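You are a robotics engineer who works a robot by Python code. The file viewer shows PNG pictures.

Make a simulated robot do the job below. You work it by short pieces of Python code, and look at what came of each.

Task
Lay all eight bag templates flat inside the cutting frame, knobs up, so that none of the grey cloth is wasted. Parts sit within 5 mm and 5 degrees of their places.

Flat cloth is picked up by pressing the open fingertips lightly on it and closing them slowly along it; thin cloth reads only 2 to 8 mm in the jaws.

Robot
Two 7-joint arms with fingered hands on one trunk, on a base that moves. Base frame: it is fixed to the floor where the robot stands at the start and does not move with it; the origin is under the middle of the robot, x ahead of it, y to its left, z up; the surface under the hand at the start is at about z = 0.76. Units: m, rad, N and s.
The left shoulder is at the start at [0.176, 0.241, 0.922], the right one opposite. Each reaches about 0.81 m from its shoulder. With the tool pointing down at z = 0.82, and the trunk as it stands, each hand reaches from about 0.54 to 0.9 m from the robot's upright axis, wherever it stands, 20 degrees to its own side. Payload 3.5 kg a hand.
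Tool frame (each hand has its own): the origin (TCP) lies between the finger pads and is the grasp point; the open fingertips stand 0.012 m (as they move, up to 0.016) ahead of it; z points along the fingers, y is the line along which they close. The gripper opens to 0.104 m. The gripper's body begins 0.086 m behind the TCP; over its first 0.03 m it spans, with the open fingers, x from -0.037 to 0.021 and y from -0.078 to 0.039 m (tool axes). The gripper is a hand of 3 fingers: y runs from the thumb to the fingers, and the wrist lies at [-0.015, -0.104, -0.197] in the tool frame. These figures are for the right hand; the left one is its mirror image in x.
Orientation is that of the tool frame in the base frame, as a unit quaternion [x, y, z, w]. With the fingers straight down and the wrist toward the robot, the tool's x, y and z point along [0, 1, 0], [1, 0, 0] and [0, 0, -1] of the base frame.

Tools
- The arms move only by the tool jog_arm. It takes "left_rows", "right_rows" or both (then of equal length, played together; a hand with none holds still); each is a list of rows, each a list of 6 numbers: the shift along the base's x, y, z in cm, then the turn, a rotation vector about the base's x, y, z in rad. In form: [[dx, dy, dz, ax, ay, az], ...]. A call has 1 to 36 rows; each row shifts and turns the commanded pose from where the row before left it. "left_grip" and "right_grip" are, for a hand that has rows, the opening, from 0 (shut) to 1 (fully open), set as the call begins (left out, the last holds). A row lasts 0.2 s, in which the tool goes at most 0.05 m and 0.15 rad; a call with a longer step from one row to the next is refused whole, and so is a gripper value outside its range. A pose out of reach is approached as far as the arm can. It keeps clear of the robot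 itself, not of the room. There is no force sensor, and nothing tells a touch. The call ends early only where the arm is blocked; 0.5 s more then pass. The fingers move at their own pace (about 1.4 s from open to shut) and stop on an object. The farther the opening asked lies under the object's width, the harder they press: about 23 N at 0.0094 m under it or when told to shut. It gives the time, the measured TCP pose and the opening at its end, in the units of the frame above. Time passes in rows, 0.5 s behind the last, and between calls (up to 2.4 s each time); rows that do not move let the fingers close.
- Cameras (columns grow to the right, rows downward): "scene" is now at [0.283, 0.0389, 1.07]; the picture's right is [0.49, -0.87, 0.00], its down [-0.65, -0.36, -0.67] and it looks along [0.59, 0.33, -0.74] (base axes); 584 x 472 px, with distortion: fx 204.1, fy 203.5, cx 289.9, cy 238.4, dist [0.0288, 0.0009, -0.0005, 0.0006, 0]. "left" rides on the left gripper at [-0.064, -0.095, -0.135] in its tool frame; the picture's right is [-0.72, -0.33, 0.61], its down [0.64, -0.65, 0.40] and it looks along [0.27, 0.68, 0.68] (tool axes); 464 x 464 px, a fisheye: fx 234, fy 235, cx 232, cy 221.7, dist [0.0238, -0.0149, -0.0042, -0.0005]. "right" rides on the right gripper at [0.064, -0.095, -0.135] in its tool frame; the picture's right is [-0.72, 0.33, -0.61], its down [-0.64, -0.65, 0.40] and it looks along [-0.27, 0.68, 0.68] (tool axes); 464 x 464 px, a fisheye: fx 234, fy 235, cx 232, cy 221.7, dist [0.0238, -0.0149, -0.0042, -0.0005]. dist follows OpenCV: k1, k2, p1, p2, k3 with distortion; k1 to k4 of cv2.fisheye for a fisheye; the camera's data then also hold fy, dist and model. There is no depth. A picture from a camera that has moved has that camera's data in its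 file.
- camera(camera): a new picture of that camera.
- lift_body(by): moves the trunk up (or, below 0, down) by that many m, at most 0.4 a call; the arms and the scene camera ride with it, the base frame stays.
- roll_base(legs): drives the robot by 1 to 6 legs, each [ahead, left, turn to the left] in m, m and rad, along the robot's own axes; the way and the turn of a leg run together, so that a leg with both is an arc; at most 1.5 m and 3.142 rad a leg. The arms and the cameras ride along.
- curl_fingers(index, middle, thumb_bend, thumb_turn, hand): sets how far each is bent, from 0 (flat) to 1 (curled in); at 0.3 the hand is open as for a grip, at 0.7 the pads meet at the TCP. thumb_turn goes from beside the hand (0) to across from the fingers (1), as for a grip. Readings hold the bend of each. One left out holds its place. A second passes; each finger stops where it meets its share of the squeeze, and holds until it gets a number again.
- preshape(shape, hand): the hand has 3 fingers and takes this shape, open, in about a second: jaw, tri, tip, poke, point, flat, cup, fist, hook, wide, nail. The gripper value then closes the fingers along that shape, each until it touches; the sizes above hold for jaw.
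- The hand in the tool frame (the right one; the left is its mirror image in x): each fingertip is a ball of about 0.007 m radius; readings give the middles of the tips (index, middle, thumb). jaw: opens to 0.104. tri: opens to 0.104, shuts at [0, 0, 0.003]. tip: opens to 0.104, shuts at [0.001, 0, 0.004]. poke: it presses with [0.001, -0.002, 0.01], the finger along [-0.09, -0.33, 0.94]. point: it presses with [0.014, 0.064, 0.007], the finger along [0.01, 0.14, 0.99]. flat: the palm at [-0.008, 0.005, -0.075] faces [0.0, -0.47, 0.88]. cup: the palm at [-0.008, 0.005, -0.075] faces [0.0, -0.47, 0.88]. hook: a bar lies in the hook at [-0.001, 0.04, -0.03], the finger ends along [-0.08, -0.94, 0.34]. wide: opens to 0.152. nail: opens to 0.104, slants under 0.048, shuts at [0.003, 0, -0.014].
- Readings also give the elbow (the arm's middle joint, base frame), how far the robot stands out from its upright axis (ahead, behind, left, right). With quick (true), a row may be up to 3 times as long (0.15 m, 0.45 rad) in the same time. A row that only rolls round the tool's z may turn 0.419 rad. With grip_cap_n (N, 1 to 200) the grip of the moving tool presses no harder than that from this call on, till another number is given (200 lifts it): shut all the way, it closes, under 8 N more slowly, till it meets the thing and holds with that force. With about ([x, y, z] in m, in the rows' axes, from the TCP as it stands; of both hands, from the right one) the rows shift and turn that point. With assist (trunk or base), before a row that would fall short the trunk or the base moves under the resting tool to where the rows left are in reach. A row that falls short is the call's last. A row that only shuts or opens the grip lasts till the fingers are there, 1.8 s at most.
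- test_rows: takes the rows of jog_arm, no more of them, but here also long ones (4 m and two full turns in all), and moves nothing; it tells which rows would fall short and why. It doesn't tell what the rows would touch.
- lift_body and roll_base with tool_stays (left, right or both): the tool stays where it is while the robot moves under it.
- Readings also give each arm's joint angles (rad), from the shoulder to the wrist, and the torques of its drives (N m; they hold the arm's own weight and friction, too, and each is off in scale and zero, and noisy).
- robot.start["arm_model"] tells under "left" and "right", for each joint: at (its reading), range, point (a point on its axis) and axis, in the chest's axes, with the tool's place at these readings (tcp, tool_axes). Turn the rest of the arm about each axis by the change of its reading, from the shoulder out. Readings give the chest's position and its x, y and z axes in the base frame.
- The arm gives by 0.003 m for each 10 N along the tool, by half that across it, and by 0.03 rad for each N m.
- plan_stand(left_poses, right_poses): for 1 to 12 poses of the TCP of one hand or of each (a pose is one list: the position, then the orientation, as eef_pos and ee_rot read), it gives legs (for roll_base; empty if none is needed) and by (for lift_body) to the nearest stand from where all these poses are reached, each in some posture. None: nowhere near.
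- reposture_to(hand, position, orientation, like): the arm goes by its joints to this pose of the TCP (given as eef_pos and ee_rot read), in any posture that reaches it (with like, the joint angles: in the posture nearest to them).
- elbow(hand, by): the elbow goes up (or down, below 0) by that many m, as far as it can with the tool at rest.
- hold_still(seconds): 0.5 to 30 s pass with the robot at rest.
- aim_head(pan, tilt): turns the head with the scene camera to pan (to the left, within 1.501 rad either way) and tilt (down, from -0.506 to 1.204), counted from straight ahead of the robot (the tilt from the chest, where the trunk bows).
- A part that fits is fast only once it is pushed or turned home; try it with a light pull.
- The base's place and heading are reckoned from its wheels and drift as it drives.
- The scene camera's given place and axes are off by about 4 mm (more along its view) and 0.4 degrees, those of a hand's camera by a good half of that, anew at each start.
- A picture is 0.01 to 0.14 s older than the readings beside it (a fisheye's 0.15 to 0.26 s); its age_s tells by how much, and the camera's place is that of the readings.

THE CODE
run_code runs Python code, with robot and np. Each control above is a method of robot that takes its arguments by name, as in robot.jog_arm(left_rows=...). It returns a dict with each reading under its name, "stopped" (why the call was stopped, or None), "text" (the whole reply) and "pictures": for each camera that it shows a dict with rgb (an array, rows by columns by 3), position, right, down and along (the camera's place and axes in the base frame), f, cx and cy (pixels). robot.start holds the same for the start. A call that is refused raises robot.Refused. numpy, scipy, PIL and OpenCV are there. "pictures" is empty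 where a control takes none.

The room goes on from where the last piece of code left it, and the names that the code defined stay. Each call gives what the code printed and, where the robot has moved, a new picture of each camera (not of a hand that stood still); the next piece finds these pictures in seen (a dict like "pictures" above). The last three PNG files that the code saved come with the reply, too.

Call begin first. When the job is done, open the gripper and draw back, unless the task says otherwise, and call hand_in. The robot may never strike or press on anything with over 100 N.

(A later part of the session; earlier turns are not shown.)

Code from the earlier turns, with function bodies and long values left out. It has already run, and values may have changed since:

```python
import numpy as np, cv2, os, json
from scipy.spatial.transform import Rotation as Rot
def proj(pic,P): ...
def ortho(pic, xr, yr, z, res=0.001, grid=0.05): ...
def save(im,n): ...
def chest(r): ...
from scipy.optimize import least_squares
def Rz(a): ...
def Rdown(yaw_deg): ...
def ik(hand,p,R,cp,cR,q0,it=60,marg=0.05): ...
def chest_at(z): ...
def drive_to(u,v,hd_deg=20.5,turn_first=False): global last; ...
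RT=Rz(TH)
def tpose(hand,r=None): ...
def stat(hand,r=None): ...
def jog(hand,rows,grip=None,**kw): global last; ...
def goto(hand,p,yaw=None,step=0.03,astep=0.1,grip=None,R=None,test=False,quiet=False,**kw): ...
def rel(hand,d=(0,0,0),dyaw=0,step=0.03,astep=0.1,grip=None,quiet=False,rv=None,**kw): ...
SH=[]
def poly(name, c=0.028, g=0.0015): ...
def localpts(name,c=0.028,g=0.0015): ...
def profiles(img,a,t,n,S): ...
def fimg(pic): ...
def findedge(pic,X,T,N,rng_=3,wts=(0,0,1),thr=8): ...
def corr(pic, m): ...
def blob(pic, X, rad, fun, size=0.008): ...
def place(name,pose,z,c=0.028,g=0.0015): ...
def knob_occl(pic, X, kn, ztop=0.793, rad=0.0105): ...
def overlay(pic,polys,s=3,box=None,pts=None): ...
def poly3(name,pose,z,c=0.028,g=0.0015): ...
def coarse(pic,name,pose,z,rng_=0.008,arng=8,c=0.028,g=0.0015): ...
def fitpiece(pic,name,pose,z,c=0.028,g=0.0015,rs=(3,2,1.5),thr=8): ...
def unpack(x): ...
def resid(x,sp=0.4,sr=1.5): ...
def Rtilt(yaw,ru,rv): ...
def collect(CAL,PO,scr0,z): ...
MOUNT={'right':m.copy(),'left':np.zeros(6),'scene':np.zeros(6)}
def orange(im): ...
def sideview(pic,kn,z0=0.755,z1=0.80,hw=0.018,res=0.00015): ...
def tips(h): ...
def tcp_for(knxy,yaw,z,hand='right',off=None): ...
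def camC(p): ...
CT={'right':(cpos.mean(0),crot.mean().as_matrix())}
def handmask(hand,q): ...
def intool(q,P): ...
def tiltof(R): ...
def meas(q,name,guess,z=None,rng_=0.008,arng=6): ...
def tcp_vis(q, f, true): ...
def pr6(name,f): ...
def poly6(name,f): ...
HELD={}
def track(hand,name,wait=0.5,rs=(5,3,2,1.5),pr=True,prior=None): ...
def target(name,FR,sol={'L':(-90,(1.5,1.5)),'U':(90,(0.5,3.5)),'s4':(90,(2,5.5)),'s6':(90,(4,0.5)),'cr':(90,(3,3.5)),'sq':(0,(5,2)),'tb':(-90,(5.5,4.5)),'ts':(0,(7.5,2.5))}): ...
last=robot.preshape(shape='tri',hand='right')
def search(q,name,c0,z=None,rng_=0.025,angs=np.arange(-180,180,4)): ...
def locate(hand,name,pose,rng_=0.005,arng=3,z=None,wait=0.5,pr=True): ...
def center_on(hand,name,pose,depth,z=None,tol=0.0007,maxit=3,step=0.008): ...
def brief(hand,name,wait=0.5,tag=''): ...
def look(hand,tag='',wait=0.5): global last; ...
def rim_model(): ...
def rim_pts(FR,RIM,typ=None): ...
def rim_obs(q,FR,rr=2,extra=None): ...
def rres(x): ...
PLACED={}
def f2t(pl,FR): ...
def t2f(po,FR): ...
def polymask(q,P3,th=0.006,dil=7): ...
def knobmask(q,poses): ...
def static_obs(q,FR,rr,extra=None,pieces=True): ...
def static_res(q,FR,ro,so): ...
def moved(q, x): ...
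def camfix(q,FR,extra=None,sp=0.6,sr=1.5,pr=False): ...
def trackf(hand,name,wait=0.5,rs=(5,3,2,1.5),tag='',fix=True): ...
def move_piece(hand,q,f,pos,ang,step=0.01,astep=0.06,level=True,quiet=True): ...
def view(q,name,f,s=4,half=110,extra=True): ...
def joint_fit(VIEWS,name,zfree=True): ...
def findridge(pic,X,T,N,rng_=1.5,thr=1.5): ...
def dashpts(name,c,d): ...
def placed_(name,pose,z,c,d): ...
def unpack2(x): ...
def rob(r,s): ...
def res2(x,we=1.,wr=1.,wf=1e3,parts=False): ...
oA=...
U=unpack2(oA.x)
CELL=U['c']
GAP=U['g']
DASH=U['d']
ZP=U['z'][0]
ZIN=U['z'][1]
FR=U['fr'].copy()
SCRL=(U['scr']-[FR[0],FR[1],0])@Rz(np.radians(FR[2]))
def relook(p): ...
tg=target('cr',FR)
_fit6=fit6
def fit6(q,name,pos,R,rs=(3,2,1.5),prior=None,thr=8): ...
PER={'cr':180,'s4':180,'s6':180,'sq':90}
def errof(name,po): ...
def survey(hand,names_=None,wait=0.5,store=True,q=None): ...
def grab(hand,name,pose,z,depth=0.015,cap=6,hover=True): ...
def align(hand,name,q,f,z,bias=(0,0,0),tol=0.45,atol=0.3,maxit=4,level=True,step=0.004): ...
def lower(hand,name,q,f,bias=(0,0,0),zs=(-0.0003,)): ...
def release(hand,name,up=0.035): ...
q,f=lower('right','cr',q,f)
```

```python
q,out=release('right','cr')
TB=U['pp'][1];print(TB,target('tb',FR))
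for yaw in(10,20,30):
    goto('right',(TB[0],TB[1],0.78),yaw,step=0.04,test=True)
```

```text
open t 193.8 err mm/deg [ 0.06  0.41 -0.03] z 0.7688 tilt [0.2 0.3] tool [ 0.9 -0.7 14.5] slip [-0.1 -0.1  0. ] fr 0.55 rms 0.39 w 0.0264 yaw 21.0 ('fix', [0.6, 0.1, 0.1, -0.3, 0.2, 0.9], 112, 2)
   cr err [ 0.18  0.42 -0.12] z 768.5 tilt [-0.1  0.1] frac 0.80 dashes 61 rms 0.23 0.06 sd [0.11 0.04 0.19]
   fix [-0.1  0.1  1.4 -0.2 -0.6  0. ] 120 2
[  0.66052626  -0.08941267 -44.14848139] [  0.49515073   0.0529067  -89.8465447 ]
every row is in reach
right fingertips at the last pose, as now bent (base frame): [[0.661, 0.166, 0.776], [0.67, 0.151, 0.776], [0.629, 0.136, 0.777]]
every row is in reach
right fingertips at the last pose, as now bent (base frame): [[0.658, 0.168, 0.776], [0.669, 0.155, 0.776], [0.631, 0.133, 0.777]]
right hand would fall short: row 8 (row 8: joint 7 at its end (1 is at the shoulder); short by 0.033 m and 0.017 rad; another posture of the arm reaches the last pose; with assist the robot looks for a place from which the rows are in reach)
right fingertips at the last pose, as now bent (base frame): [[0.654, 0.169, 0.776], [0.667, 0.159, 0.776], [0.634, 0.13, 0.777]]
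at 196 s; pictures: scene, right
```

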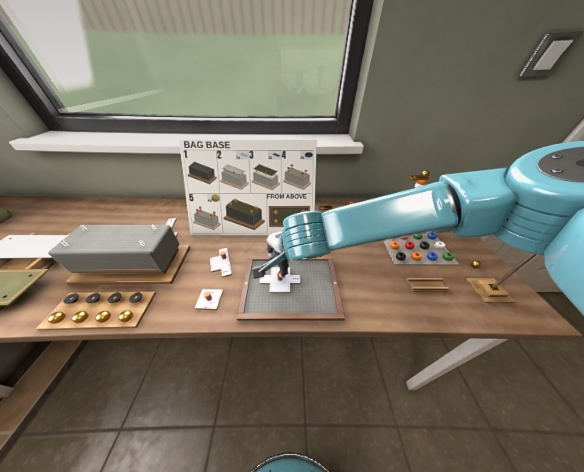

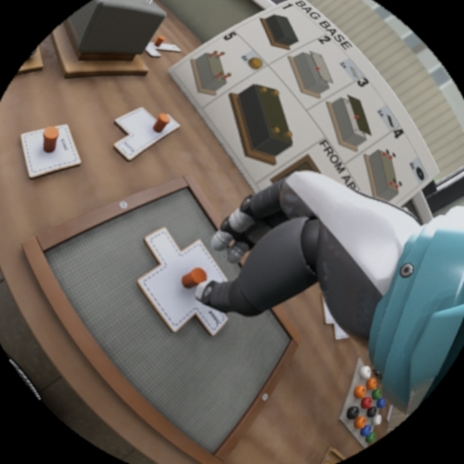

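```python
goto('right',(0.52,-0.089,0.83),10,grip=0.34,quiet=True)
goto('right',(TB[0],TB[1],0.815),10,step=0.02)
q,f=grab('right','tb',TB,ZP)
rel('right',(0,0,0.003),step=0.002,quiet=True)
for k in range(4):q,f=brief('right','tb',1.0,'up')
save(view(q,'tb',f),'a.png')
```

```text
right t 199.9 uvz [ 0.6592 -0.0874  0.8154] yaw 9.91 tilt [-0.31  0.19] w 0.0343 elbow [ 0.318 -0.241  1.079] q [1.887, 0.414, -1.948, 1.026, -1.691, 0.733, -2.55] stopped None
tb pos [ 0.6605 -0.0906  0.7656] ang -44.23 tilt [-0.04  0.  ] rms 0.15 frac 0.57 sd [0.1  0.06 0.2  0.15 0.15 0.1 ] in tool [-2.64  0.84 50.45]
   tcp [ 0.6593 -0.0878  0.816 ] yaw 9.70 tilt [-0.39  0.07]
tb pos [ 0.6613 -0.0905  0.764 ] ang -44.04 tilt [0.   0.02] rms 0.15 frac 0.50 sd [0.11 0.05 0.21 0.15 0.15 0.11] in tool [ 1.67 -1.11 32.59]
   tcp [ 0.6628 -0.0918  0.7966] yaw 9.83 tilt [-0.36  0.09]
tb pos [ 0.6613 -0.0905  0.7639] ang -44.08 tilt [0. 0.] rms 0.16 frac 0.50 sd [0.11 0.05 0.21 0.15 0.15 0.11] in tool [ 1.68 -1.14 32.7 ]
   tcp [ 0.6628 -0.0918  0.7966] yaw 9.83 tilt [-0.36  0.08]
tb pos [ 0.6604 -0.09    0.7653] ang -44.09 tilt [ 0.07 -0.03] rms 0.17 frac 0.39 sd [0.22 0.05 0.33 0.16 0.16 0.17] in tool [ 0.55  0.66 15.39]
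   tcp [ 0.6599 -0.0906  0.7807] yaw 9.78 tilt [-0.31  0.12]
right tips [[0.0091, 0.0098, 0.004], [-0.0093, 0.0087, 0.0026], [-0.0004, -0.0103, 0.0023]] bend [0.67, 0.69, 0.68, 1.0] w 0.0059
closed t 207.3 pos [ 0.6611 -0.0899  0.7653] ang -44.51 tilt [0.4 1.1] tool [ 0.5  1.4 15.4] slip [1.1 0.5 0.4] fr 0.47 rms 0.23 w 0.0059 [[9.1, 9.8], [-9.3, 8.7], [-0.4, -10.3]]
up t 209.1 pos [ 0.6629 -0.0886  0.7674] ang -44.37 tilt [0.1 2.5] tool [ 0.6  1.1 15.4] slip [ 1.3  0.1 -0.1] fr 0.47 rms 0.23 w 0.0059 [[9.1, 9.8], [-8.8, 8.6], [-0.4, -10.3]]
up t 210.1 pos [ 0.6629 -0.0886  0.7673] ang -44.33 tilt [0.2 2.4] tool [ 0.6  1.1 15.5] slip [-0.   0.1 -0. ] fr 0.47 rms 0.23 w 0.0059 [[9.1, 9.8], [-8.8, 8.6], [-0.4, -10.3]]
up t 211.1 pos [ 0.6625 -0.0891  0.7674] ang -43.24 tilt [-0.4  1.7] tool [ 0.1  0.6 15.4] slip [-0.6 -0.7 -1.1] fr 0.47 rms 0.17 w 0.0046 [[9.1, 9.8], [-9.0, 9.8], [-0.4, -10.3]]
up t 212.1 pos [ 0.6625 -0.0891  0.7674] ang -43.23 tilt [-0.4  1.7] tool [ 0.1  0.6 15.4] slip [-0.  0. -0.] fr 0.47 rms 0.16 w 0.0046 [[9.1, 9.8], [-9.0, 9.8], [-0.4, -10.3]]
at 212 s; pictures: scene, right, a.png
```

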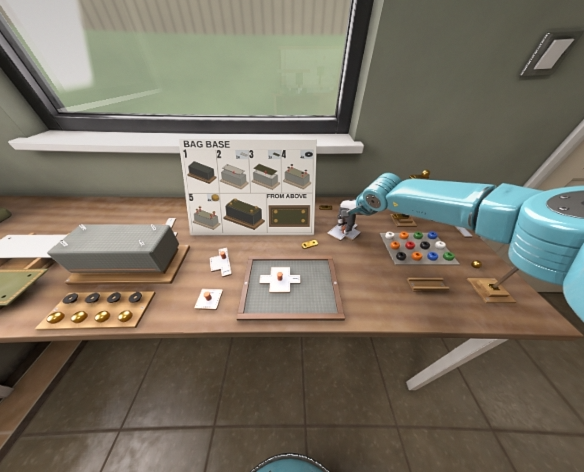

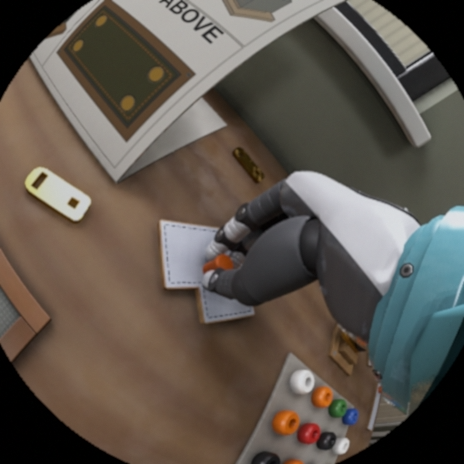

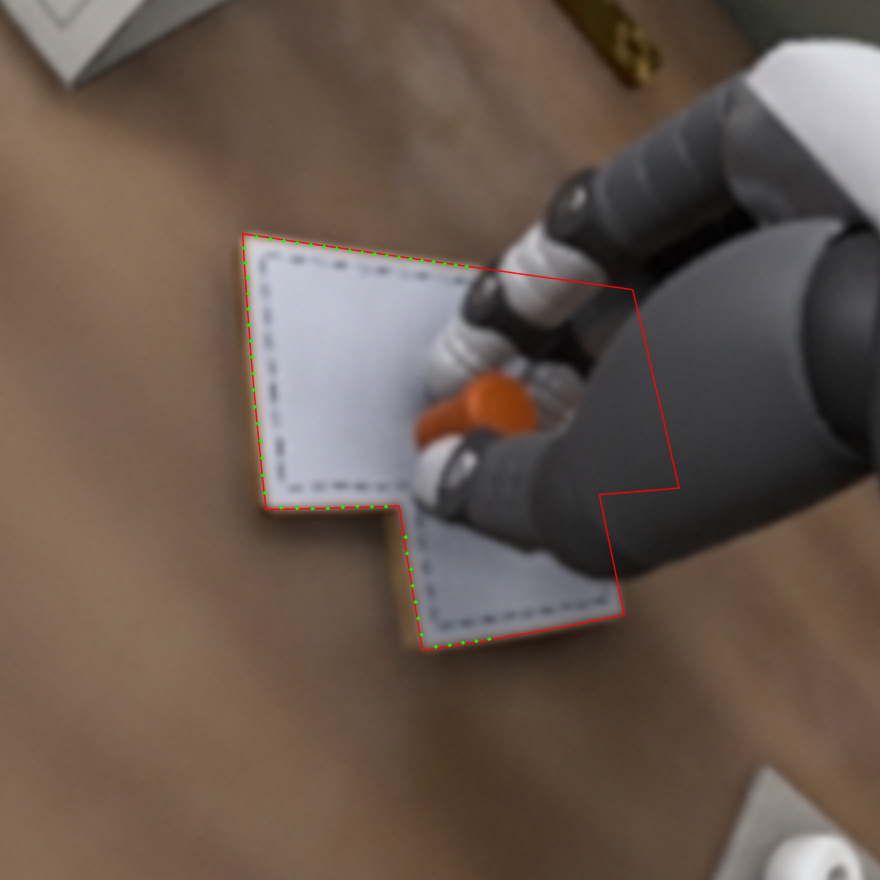

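```python
def handmask(hand,q):
    mk=np.zeros((464,464),np.uint8);w=q['read'][hand+'_grip_width']
    s=np.clip((w-0.006)/0.03,0,1)
    low=np.array([(800,910),(745,925),(690,905)])*(1-s)+np.array([(800,950),(750,975),(690,965)])*s
    body=np.vstack([np.array([(680,850),(720,790),(770,700),(740,640),(780,580),(860,535),(890,505),(960,510),(1170,600),(1270,665),(1391,610),(1391,1391),(1200,1250),(1110,1130),(1100,1030),(1020,990),(950,850)]),low])/3
    if hand=='left':body[:,0]=463-body[:,0]
    cv2.fillPoly(mk,[np.round(body).astype(np.int32)],1)
    T=proj(q,np.array(q['read'][hand+'_fingertips'])@q['Rt'].T+q['pt'])
    ends=np.array([(790,590),(830,640),(700,865+45*s)])/3
    if hand=='left':ends[:,0]=463-ends[:,0]
    for t,e,w_ in zip(T,ends,(24,22,26)):
        cv2.line(mk,tuple(np.round(t).astype(int).tolist()),tuple(np.round(e).astype(int).tolist()),1,w_)
    return cv2.dilate(mk,np.ones((3,3),np.uint8))>0
WOOD=0.0009
def poly2(name,pl,g=WOOD):
    P=poly(name,CELL,g);return P@Rz(np.radians(pl[2]))[:2,:2].T+np.array(pl[:2])
def dense(P,n=8): return np.vstack([np.linspace(P[k],P[(k+1)%len(P)],n,endpoint=False) for k in range(len(P))])
def pdist(A,B):
    a=(A*1e3).astype(np.float32);b=(B*1e3).astype(np.float32)
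    return min(min(-cv2.pointPolygonTest(b,(float(x),float(y)),True) for x,y in dense(a,4)),min(-cv2.pointPolygonTest(a,(float(x),float(y)),True) for x,y in dense(b,4)))
HU,HV=0.0849,0.1127
def clear(name,pl,others=None):
    P=poly2(name,pl);out={'wu':(HU-np.abs(P[:,0]).max())*1e3,'wv':(HV-np.abs(P[:,1]).max())*1e3}
    for k,v in (others or PLACED).items():
        if k!=name:out[k]=pdist(P,poly2(k,v))
    return {k:round(float(v),2) for k,v in out.items() if v<8}
def bestbias(name,lim=2.0):
    t0=t2f(target(name,FR),FR);best=None
    for du in np.arange(-lim,lim+.01,0.25):
        for dv in np.arange(-lim,lim+.01,0.25):
            c_=clear(name,t0+[du*1e-3,dv*1e-3,0]);v=np.array(list(c_.values())+[9]);sc=-np.log(np.exp(-v/0.5).sum())*0.5-0.03*(du*du+dv*dv)
            if best is None or sc>best[0]:best=(sc,np.array([du,dv,0]),c_)
    return best[1:]
bb,cl=bestbias('tb');print(bb,cl)
move_piece('right',q,f,[*f['pos'][:2],0.783],f['ang'],step=0.005)
q,f=brief('right','tb',0.5,'lift')
move_piece('right',q,f,[0.53,-0.1,0.783],-65,step=0.015)
q,f=trackf('right','tb',tag='mid')
tg=target('tb',FR)
move_piece('right',q,f,[*tg[:2],0.783],tg[2],step=0.015,quiet=False)
q,f=trackf('right','tb',tag='over')
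q,f=align('right','tb',q,f,ZIN+0.008,bias=bb)
save(view(q,'tb',f,3,200),'a.png')
```

```text
[-0.25  0.75  0.  ] {'wu': 1.75, 'wv': 1.95, 'cr': 1.39}
lift t 213.6 pos [ 0.6621 -0.0882  0.7834] ang -43.20 tilt [0.1 0.3] tool [ 0.1  0.6 15.4] slip [ 0.1  0.1 -0. ] fr 0.58 rms 0.20 w 0.0046 [[9.1, 9.8], [-9.3, 9.2], [-0.4, -10.3]]
mid t 216.3 err mm/deg [  34.76 -155.9    24.47] z 0.7831 tilt [2.3 0.3] tool [ 0.6  0.8 15.9] slip [1.  1.9 0.7] fr 0.58 rms 0.24 w 0.0031 yaw -11.7 ('fix', [0.4, 0.3, 0.1, 0.4, -0.5, -0.4], 47, 1)
right t 219.0 uvz [0.4935 0.0556 0.8008] yaw -36.44 tilt [-3.5  -0.68] w 0.0038 elbow [ 0.332 -0.135  1.083] q [1.885, 0.07, -1.93, 1.529, -2.068, 1.618, -0.998] stopped None
over t 219.5 err mm/deg [-0.49  0.29 -0.59] z 0.7832 tilt [-2.   0.4] tool [ 0.3  1.  15.7] slip [-0.8 -1.8  0.4] fr 0.58 rms 0.24 w 0.0038 yaw -36.3 ('fix', [0.6, 0.1, -0.3, 0.6, -0.9, 0.5], 66, 0)
al t 220.9 err mm/deg [-0.05  1.51 -0.16] z 0.7775 tilt [ 0.2 -0.2] tool [ 0.3  1.  15.7] slip [-0.  0.  0.] fr 0.58 rms 0.23 w 0.0038 yaw -35.9 ('fix', [-0.1, -0.1, -0.7, 0.8, -0.1, -0.4], 67, 1)
al t 221.8 err mm/deg [ 0.1   1.66 -0.16] z 0.7763 tilt [ 0. -0.] tool [ 0.3  1.  15.6] slip [-0.  -0.1  0. ] fr 0.58 rms 0.24 w 0.0038 yaw -35.9 ('fix', [0.1, -0.3, 1.4, -0.2, -0.7, -1.5], 67, 1)
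al t 222.7 err mm/deg [-0.11  0.85  0.4 ] z 0.7763 tilt [ 0.2 -0.2] tool [ 0.3  0.9 15.7] slip [ 0.1  0.1 -0. ] fr 0.58 rms 0.23 w 0.0038 yaw -35.4 ('fix', [0.2, -0.4, -0.2, -0.1, -0.1, 0.7], 67, 1)
al t 223.5 err mm/deg [ 0.09  0.95 -0.14] z 0.7764 tilt [ 0.1 -0. ] tool [ 0.3  0.9 15.6] slip [ 0.  -0.1  0. ] fr 0.58 rms 0.23 w 0.0038 yaw -35.9 ('fix', [-0.1, -0.9, 0.2, -1.0, -0.2, -0.9], 67, 1)
at 224 s; pictures: scene, right, a.png
```

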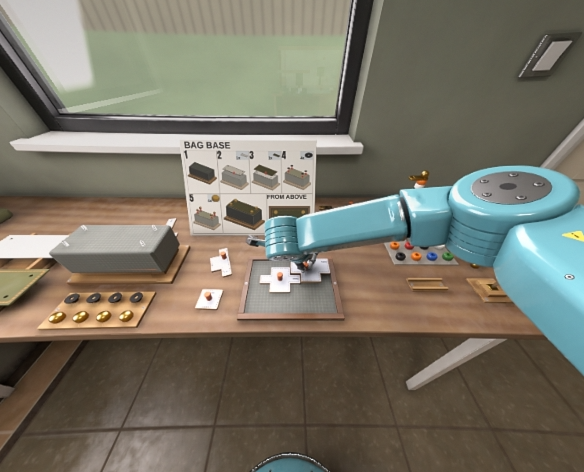

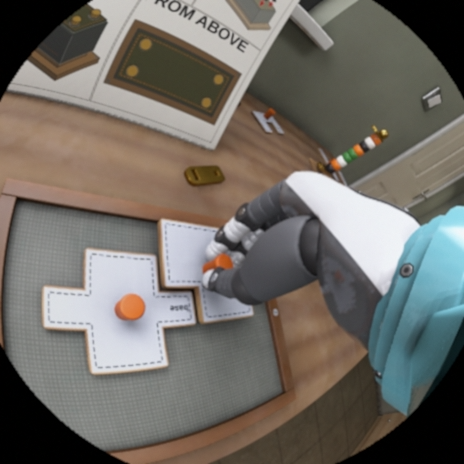

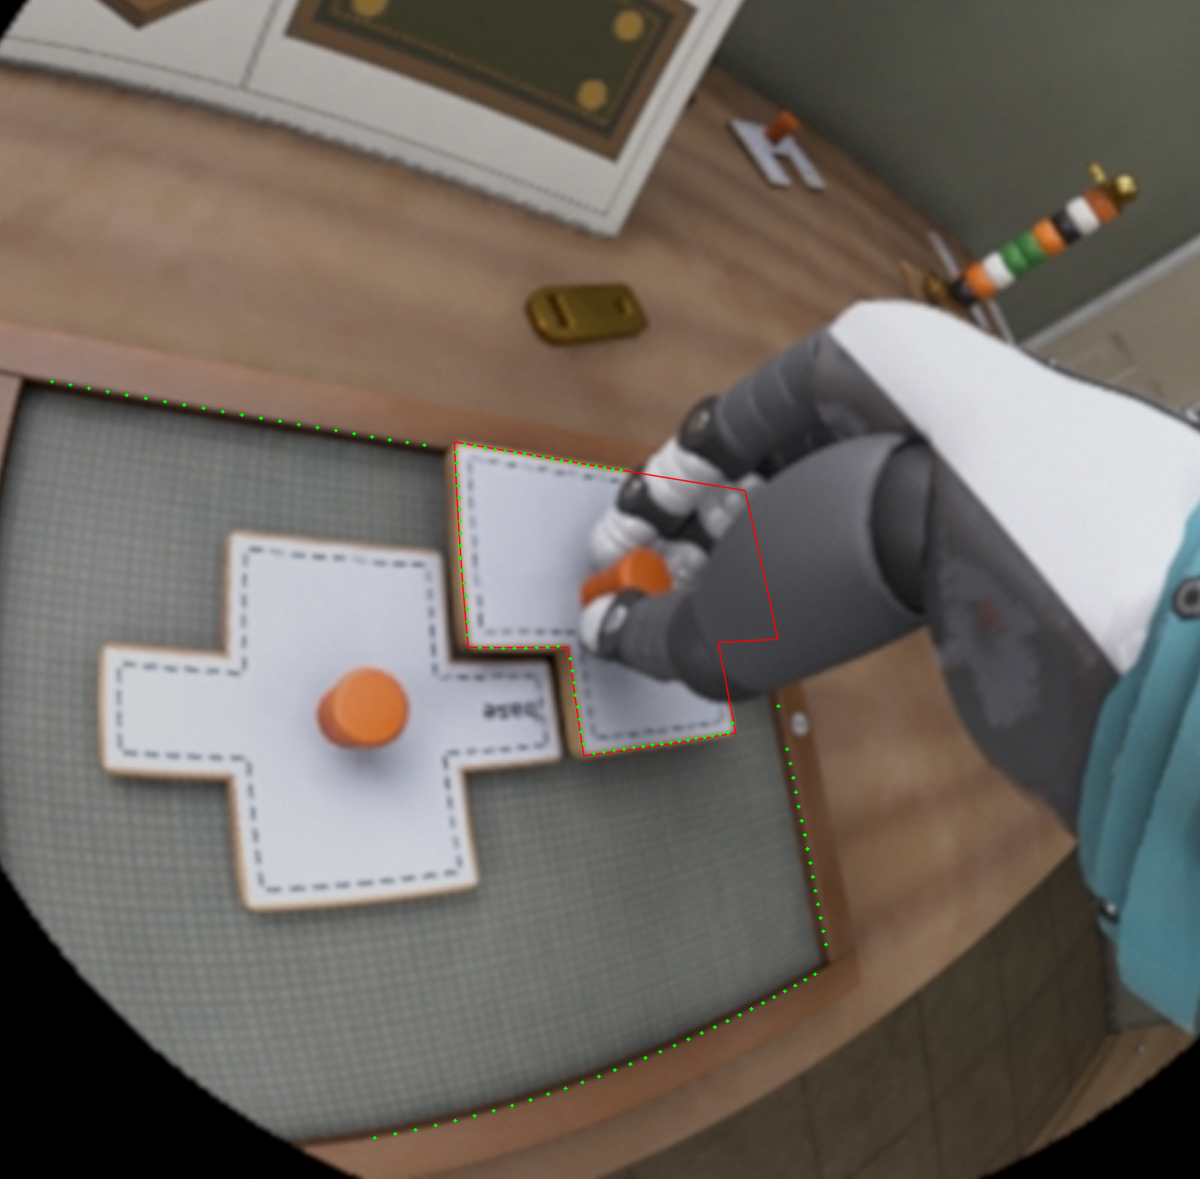

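```python
def camfix(q,FR,extra=None,sp=0.6,sr=1.3,pr=False,pieces=True):
    x=np.zeros(6)
    for rr in(2.5,1.5):
        qq=moved(q,x);ro,so=static_obs(qq,FR,rr,extra);po_=[]
        if pieces and rr<2:
            q2=dict(qq);q2['mask']=qq['mask']|knobmask(qq,[f2t(v,FR) for v in PLACED.values()])
            if extra is not None:q2['mask']=q2['mask']|extra
            for n_,v in PLACED.items():
                X,T,N=placed_(n_,f2t(v,FR),ZIN,CELL,DASH);e,n,ok,s=findridge(q2,X,T,N,1.25)
                if ok.sum()>=10:po_.append((X[ok],e[ok],n[ok]))
        def fn(x):
            p=moved(q,x)
            return np.concatenate([static_res(p,FR,ro,so),x[:3]/sp,x[3:]/sr]+[rob(((proj(p,X)-e)*n).sum(1),0.3)/0.8 for X,e,n in po_])
        o=least_squares(fn,x);x=o.x
    p=moved(q,x);p['ro']=ro;p['so']=so;p['fix']=x
    return p
def survey(hand,names_=None,wait=0.5,store=True,q=None):
    if q is None:q=look(hand,wait=wait)
    q=camfix(q,FR,pieces=False);out={}
    for n in names_ or list(PLACED):
        q2=dict(q);q2['mask']=q['mask']|knobmask(q,[f2t(v,FR) for k,v in PLACED.items() if k!=n])
        po=f2t(PLACED[n],FR)
        try:f=fit6(q2,n,[*po[:2],ZIN],Rz(np.radians(po[2])),rs=(2,1.5),prior=(0.0007,0.5))
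        except Exception as e_: print('  ',n,'failed',e_);continue
        if f['frac']<0.25: print('  ',n,'not seen');continue
        po=np.r_[f['pos'][:2],f['ang']];out[n]=(t2f(po,FR),f)
        print('  ',n,'err',errof(n,po).round(2),'z %.1f'%(f['pos'][2]*1e3),'tilt',f['tilt'].round(1),'frac %.2f dashes %d rms %.2f %.2f'%(f['frac'],f['dok'].sum(),f['rms'],f['drms']),'sd',f['sd'][:3].round(2))
        if store and f['dok'].sum()>=20 and f['sd'][:2].max()<0.2:PLACED[n]=t2f(po,FR)
    print('   fix',q['fix'].round(1),q['ro']['ok'].sum(),len(q['so']))
    return q,out
q,f=trackf('right','tb',wait=0)
q,f=lower('right','tb',q,f,bias=bb,zs=(0.0055,0.002))
```

```text
t 223.5 err mm/deg [ 0.1   0.85 -0.14] z 0.7763 tilt [ 0.1 -0.1] tool [ 0.3  1.  15.7] slip [-0.1  0.  -0. ] fr 0.58 rms 0.23 w 0.0038 yaw -35.9 ('fix', [-0.1, -1.0, 0.2, -0.9, -0.0, -0.9], 67, 1)
down t 224.7 err mm/deg [-0.05 -0.01 -0.12] z 0.7747 tilt [ 0.2 -0. ] tool [ 0.3  0.9 15.7] slip [0.1 0.1 0. ] fr 0.58 rms 0.24 w 0.0038 yaw -35.8 ('fix', [1.1, 1.1, -0.6, 0.4, -1.1, -0.2], 67, 1)
down t 226.0 err mm/deg [ 0.3   0.75 -0.19] z 0.7709 tilt [ 0.2 -0. ] tool [ 0.3  1.  15.7] slip [-0. -0.  0.] fr 0.58 rms 0.24 w 0.0038 yaw -35.9 ('fix', [0.4, 0.4, -0.4, -0.6, -0.4, 0.2], 65, 1)
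at 226 s; pictures: scene, right
```

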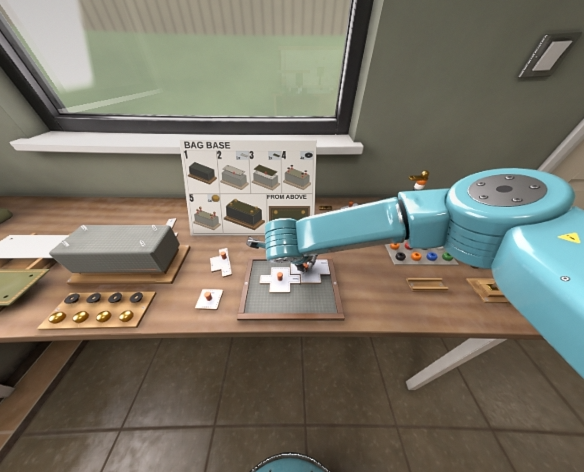

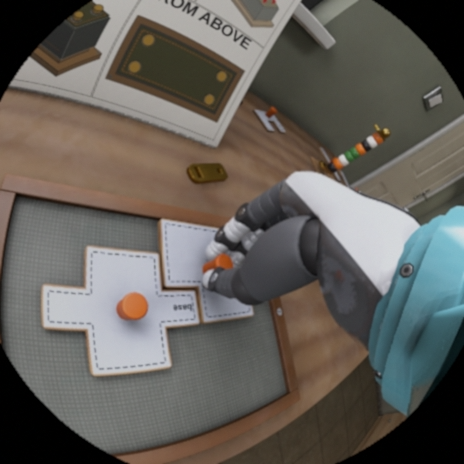

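```python
q,f=lower('right','tb',q,f,bias=(0.2,0.1,0))
if abs(f['pos'][2]-ZIN)<0.0009 and np.abs(f['tilt']).max()<1 and np.abs(f['err'][:2]).max()<1.0:
    q,out=release('right','tb')
    save(ortho(q,(0.345,0.56),(-0.04,0.23),ZIN,0.00025),'a.png')
```

```text
down t 227.2 err mm/deg [ 0.2   0.7  -0.05] z 0.7692 tilt [0.3 0.1] tool [ 0.5  0.8 15.4] slip [0.2 0.  0.4] fr 0.58 rms 0.23 w 0.004 yaw -35.3 ('fix', [0.0, 0.7, 0.1, -0.2, -0.1, -0.5], 66, 1)
open t 229.9 err mm/deg [0.2  0.69 0.09] z 0.7689 tilt [ 0.5 -0.3] tool [ 0.4  0.8 14.5] slip [-0.3  0.4 -0.1] fr 0.46 rms 0.29 w 0.0246 yaw -35.3 ('fix', [0.6, 0.4, 0.7, -0.5, -0.2, 0.7], 65, 0)
   cr err [ 0.17  0.2  -0.03] z 769.3 tilt [ 0.4 -0.2] frac 1.00 dashes 88 rms 0.28 0.14 sd [0.03 0.04 0.14]
   tb err [ 0.28  0.34 -0.06] z 769.0 tilt [0.2 0.1] frac 0.61 dashes 59 rms 0.17 0.11 sd [0.05 0.11 0.19]
   fix [ 0.4 -0.2 -1.   0.4 -0.3  0.7] 82 0
at 232 s; pictures: scene, right, a.png
```

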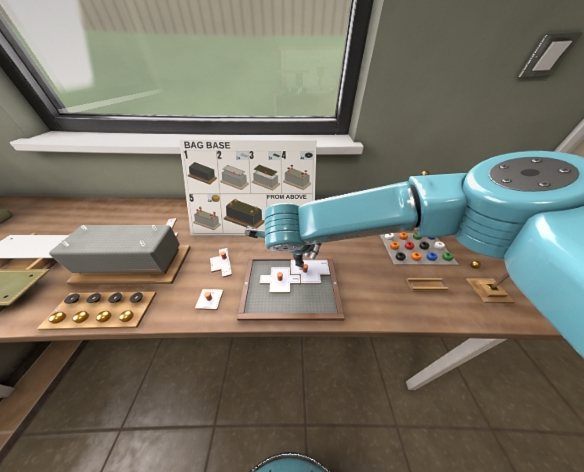

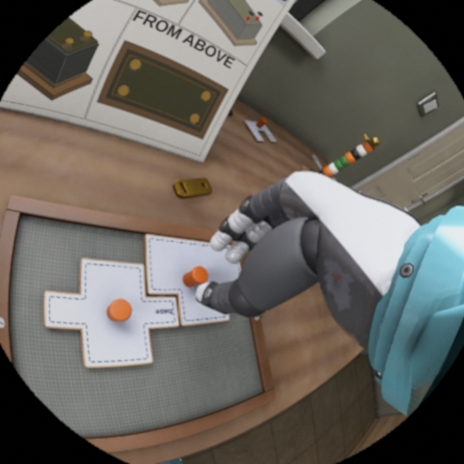

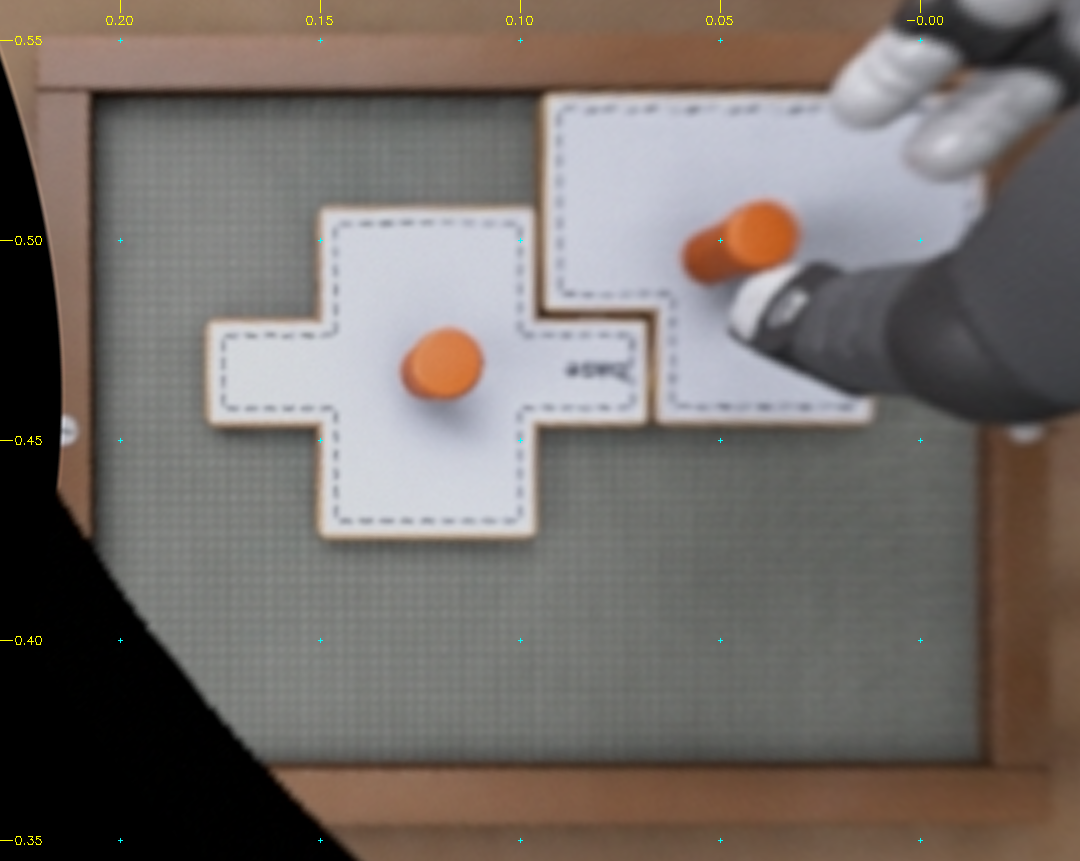

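```python
def chest_t(u,v,hd,z=1.08):
    cp,cR=chest_at(z);R=Rz(np.radians(hd));return np.array([u,v,0])+R@cp,R@cR
OBST={'stick':((0.444,-0.417,0.76),(0.444,-0.417,0.945),0.006),'tower':((0.732,-0.309,0.76),(0.732,-0.309,0.95),0.016),'tab':((0.732,-0.309,0.94),(0.727,-0.265,0.94),0.012),
'boardR':((0.655,0.02,0.76),(0.802,0.02,1.03),0.005),'boardL':((0.655,0.435,0.76),(0.80,0.435,1.03),0.005),'boardT':((0.80,0.02,1.03),(0.80,0.435,1.03),0.005),
'sill':((0.90,-0.14,0.975),(0.90,1.0,0.975),0.022),'bagB':((0.57,0.44,0.872),(0.57,0.70,0.872),0.006),'bagF':((0.48,0.44,0.872),(0.48,0.70,0.872),0.006),'bagM':((0.525,0.44,0.872),(0.525,0.70,0.872),0.006),'pin':((0.556,0.464,0.87),(0.556,0.464,0.89),0.004)}
def segd(a,b,c,d):
    s=np.linspace(0,1,25)[:,None];A=np.array(a)+(np.array(b)-a)*s;B=np.array(c)+(np.array(d)-c)*np.linspace(0,1,60)[:,None]
    return np.linalg.norm(A[:,None]-B[None],axis=2).min()
def clearance(tcp,R,elbow,sh,top=4):
    T=lambda p:tcp+R@np.array(p)
    wr=T([-0.015,-0.104,-0.197])
    caps={'upper':(sh,elbow,0.065),'fore':(elbow,wr,0.055),'wrist':(wr,T([-0.01,-0.05,-0.12]),0.048),'cam':(T([0.064,-0.095,-0.135]),T([0.068,-0.105,-0.145]),0.028),
     'palm':(T([-0.008,-0.045,-0.1]),T([-0.008,0.012,-0.1]),0.035),'fing':(T([0,0.035,-0.07]),T([0,0.025,0]),0.022),'thumb':(T([0,-0.045,-0.06]),T([0,-0.025,0]),0.016)}
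    out=[(round(segd(a,b,c,d)-r-r2,3),n,k) for n,(a,b,r) in caps.items() for k,(c,d,r2) in OBST.items()]
    out+=[(round(0.925-max(a[0],b[0])-r,3),n,'wall') for n,(a,b,r) in caps.items()]
    return [(float(a),b,c) for a,b,c in sorted(out)[:top]]
def nowclear():
    p,R=tpose('right');cp,cR=chest(last);sh=RT.T@(cp+cR@np.array([0.02,-0.2405,0]))
    print('  clear',clearance(p,R,RT.T@np.array(last['right_elbow']),sh))
qn=last['right_joint angles']
for stand in[(0.03,-0.66,35),(0.06,-0.70,40),(0.05,-0.6,25),(0.1,-0.75,45)]:
    cp,cR=chest_t(*stand);print(stand)
    for nme,pt,yaw in[('s6',(0.727,-0.485,0.78),stand[2]),('s4',(0.801,-0.403,0.78),stand[2]+5),('s4up',(0.801,-0.403,1.0),stand[2]+5)]:
        qq,ok,Ps=ik('right',np.array(pt),Rdown(yaw),cp,cR,qn,200);print('  ',nme,ok,qq.round(2),Ps[3].round(2),clearance(np.array(pt),Rdown(yaw),Ps[3],Ps[1],3))
```

```text
(0.03, -0.66, 35)
   s6 True [ 1.95  0.7  -2.11  1.48 -2.06  0.72 -2.03] [ 0.56 -0.8   1.09] [(0.12, 'fing', 'tower'), (0.125, 'palm', 'tower'), (0.139, 'palm', 'tab')]
   s4 True [ 1.73  0.27 -1.87  0.54 -1.48  0.69 -2.9 ] [ 0.53 -0.67  1.04] [(0.071, 'cam', 'tower'), (0.073, 'palm', 'tower'), (0.075, 'fing', 'wall')]
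   s4up False [ 2.05  0.28 -1.64  0.53 -1.57  1.11 -2.95] [ 0.53 -0.67  1.14] [(0.075, 'fing', 'wall'), (0.075, 'palm', 'wall'), (0.09, 'fing', 'tower')]
(0.06, -0.7, 40)
   s6 True [ 1.98  0.77 -2.13  1.59 -2.13  0.74 -1.96] [ 0.6  -0.81  1.1 ] [(0.117, 'fing', 'tower'), (0.124, 'palm', 'tower'), (0.138, 'palm', 'tab')]
   s4 True [ 1.8   0.42 -1.98  0.82 -1.56  0.64 -2.71] [ 0.58 -0.71  1.06] [(0.072, 'palm', 'tower'), (0.075, 'palm', 'wall'), (0.077, 'fing', 'tower')]
   s4up True [ 2.1   0.42 -1.73  0.76 -1.53  1.1  -2.86] [ 0.57 -0.71  1.15] [(0.075, 'palm', 'wall'), (0.077, 'fing', 'wall'), (0.088, 'fing', 'tower')]
(0.05, -0.6, 25)
   s6 True [ 1.92  0.57 -2.05  1.52 -2.14  0.84 -1.84] [ 0.55 -0.79  1.09] [(0.125, 'fing', 'tower'), (0.127, 'palm', 'tower'), (0.133, 'cam', 'stick')]
   s4 True [ 1.75  0.18 -1.9   0.7  -1.72  0.73 -2.53] [ 0.53 -0.67  1.05] [(0.053, 'cam', 'tower'), (0.06, 'cam', 'tab'), (0.067, 'wrist', 'tower')]
   s4up True [ 2.07  0.16 -1.68  0.63 -1.62  1.13 -2.73] [ 0.53 -0.67  1.15] [(0.072, 'fing', 'wall'), (0.075, 'palm', 'wall'), (0.094, 'fing', 'tower')]
(0.1, -0.75, 45)
   s6 True [ 1.99  0.8  -2.13  1.69 -2.19  0.78 -1.88] [ 0.65 -0.82  1.1 ] [(0.115, 'fing', 'tower'), (0.122, 'palm', 'tower'), (0.136, 'palm', 'tab')]
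   s4 True [ 1.85  0.49 -2.04  0.99 -1.64  0.62 -2.56] [ 0.63 -0.73  1.07] [(0.071, 'palm', 'tower'), (0.075, 'fing', 'tower'), (0.075, 'palm', 'wall')]
   s4up True [ 2.13  0.51 -1.75  0.94 -1.56  1.1  -2.76] [ 0.62 -0.74  1.15] [(0.075, 'palm', 'wall'), (0.08, 'fing', 'wall'), (0.086, 'fing', 'tower')]
at 232 s; pictures: none, as the robot has not moved
```

```python
rel('right',(0,0,0.06),quiet=True)
goto('right',(0.42,-0.05,1.06),0,grip=0.34);nowclear()
r=drive_to(-0.08,-0.74,20.5)
r=drive_to(0.09,-0.74,20.5+42,turn_first=True)
stat('right');nowclear();print(last['stands out'])
```

```text
right t 234.8 uvz [ 0.4195 -0.052   1.0569] yaw 0.18 tilt [-0.4  -0.42] w 0.0311 elbow [ 0.232 -0.33   1.202] q [2.36, 0.756, -1.552, 2.084, -1.674, 1.56, -1.824] stopped None
  clear [(0.273, 'upper', 'stick'), (0.283, 'fore', 'stick'), (0.308, 'fing', 'boardR'), (0.336, 'fing', 'boardT')]
drive [[-0.001725742899499349, -0.8368124212852773, 0]] None [0.1907, -0.7413, 0.365] [-0.081 -0.761]
drive [[0, 0, 0.725830782496456], [0.14121205567850514, -0.09870171254735141, 0]] None [0.3449, -0.6673, 1.074] [ 0.089 -0.746]
right t 242.9 uvz [ 0.5609 -0.5296  1.0559] yaw 41.26 tilt [-0.07 -0.51] w 0.0311 elbow [ 0.604 -0.858  1.199] q [2.36, 0.752, -1.552, 2.079, -1.674, 1.562, -1.822] stopped None
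  clear [(0.172, 'fing', 'stick'), (0.174, 'thumb', 'stick'), (0.229, 'palm', 'stick'), (0.235, 'wrist', 'stick')]
[0.561, 0.24, 0.57, 0.487]
at 243 s; pictures: scene, right, left
```

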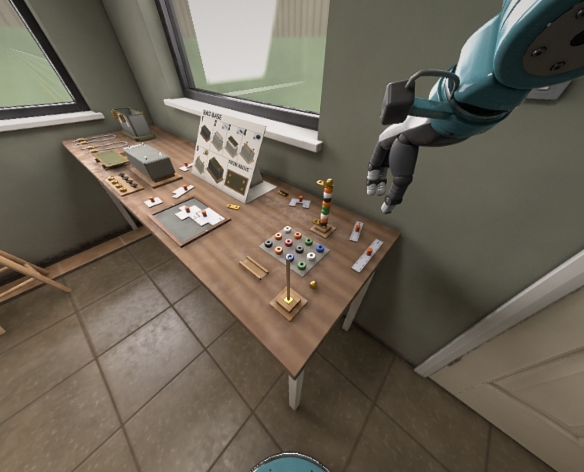

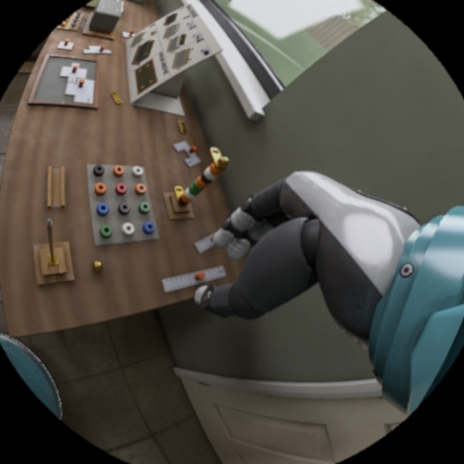

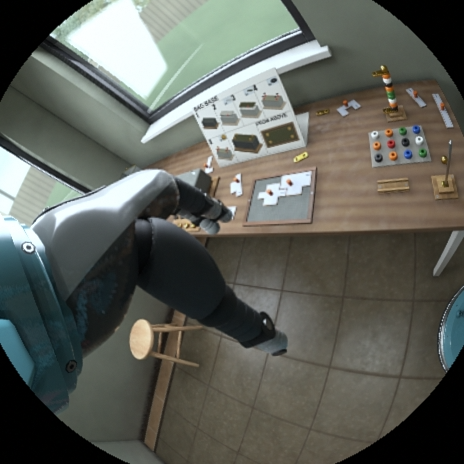

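```python
q=look('right')
for n,c0,an in[('s6',(0.727,-0.487),np.arange(-12,12,2)),('s4',(0.801,-0.405),np.arange(0,30,2)),('U',(0.818,-0.14),np.arange(10,45,2))]:
    print(n,search(q,n,c0,rng_=0.04,angs=an))
pts=np.array([[0.444,-0.417,0.94],[0.732,-0.309,0.9485],[0.444,-0.417,0.78]])
save(overlay(q,[poly3(n,f2t(v,FR),ZIN,CELL,GAP) for n,v in PLACED.items()],s=3,pts=proj(q,pts)),'a.png')
goto('right',(0.68,-0.51,0.92),45,step=0.025);nowclear()
q=look('right')
S6=search(q,'s6',(0.727,-0.487),rng_=0.04,angs=np.arange(-12,12,2));S4=search(q,'s4',(0.801,-0.405),rng_=0.04,angs=np.arange(0,30,2));print(S6,S4)
save(overlay(q,[poly3('s6',S6[1],ZP,CELL,GAP),poly3('s4',S4[1],ZP,CELL,GAP)],s=3,pts=proj(q,pts)),'b.png')
```

```text
s6 (np.float32(46.06468), array([ 0.733, -0.507,  0.   ]))
s4 (np.float32(30.797922), array([ 0.809, -0.427, 16.   ]))
U (np.float32(33.01718), array([ 0.828, -0.16 , 28.   ]))
right t 245.5 uvz [ 0.6802 -0.5107  0.9211] yaw 44.90 tilt [-0.06 -0.1 ] w 0.0311 elbow [ 0.628 -0.874  1.12 ] q [2.035, 0.864, -1.719, 1.873, -1.984, 1.18, -2.094] stopped None
  clear [(0.144, 'fing', 'tower'), (0.15, 'fing', 'tab'), (0.163, 'palm', 'tower'), (0.168, 'cam', 'stick')]
(np.float32(51.676613), array([ 0.731, -0.507,  0.   ])) (np.float32(35.822823), array([ 0.809, -0.427, 16.   ]))
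at 246 s; pictures: scene, right, a.png, b.png
```

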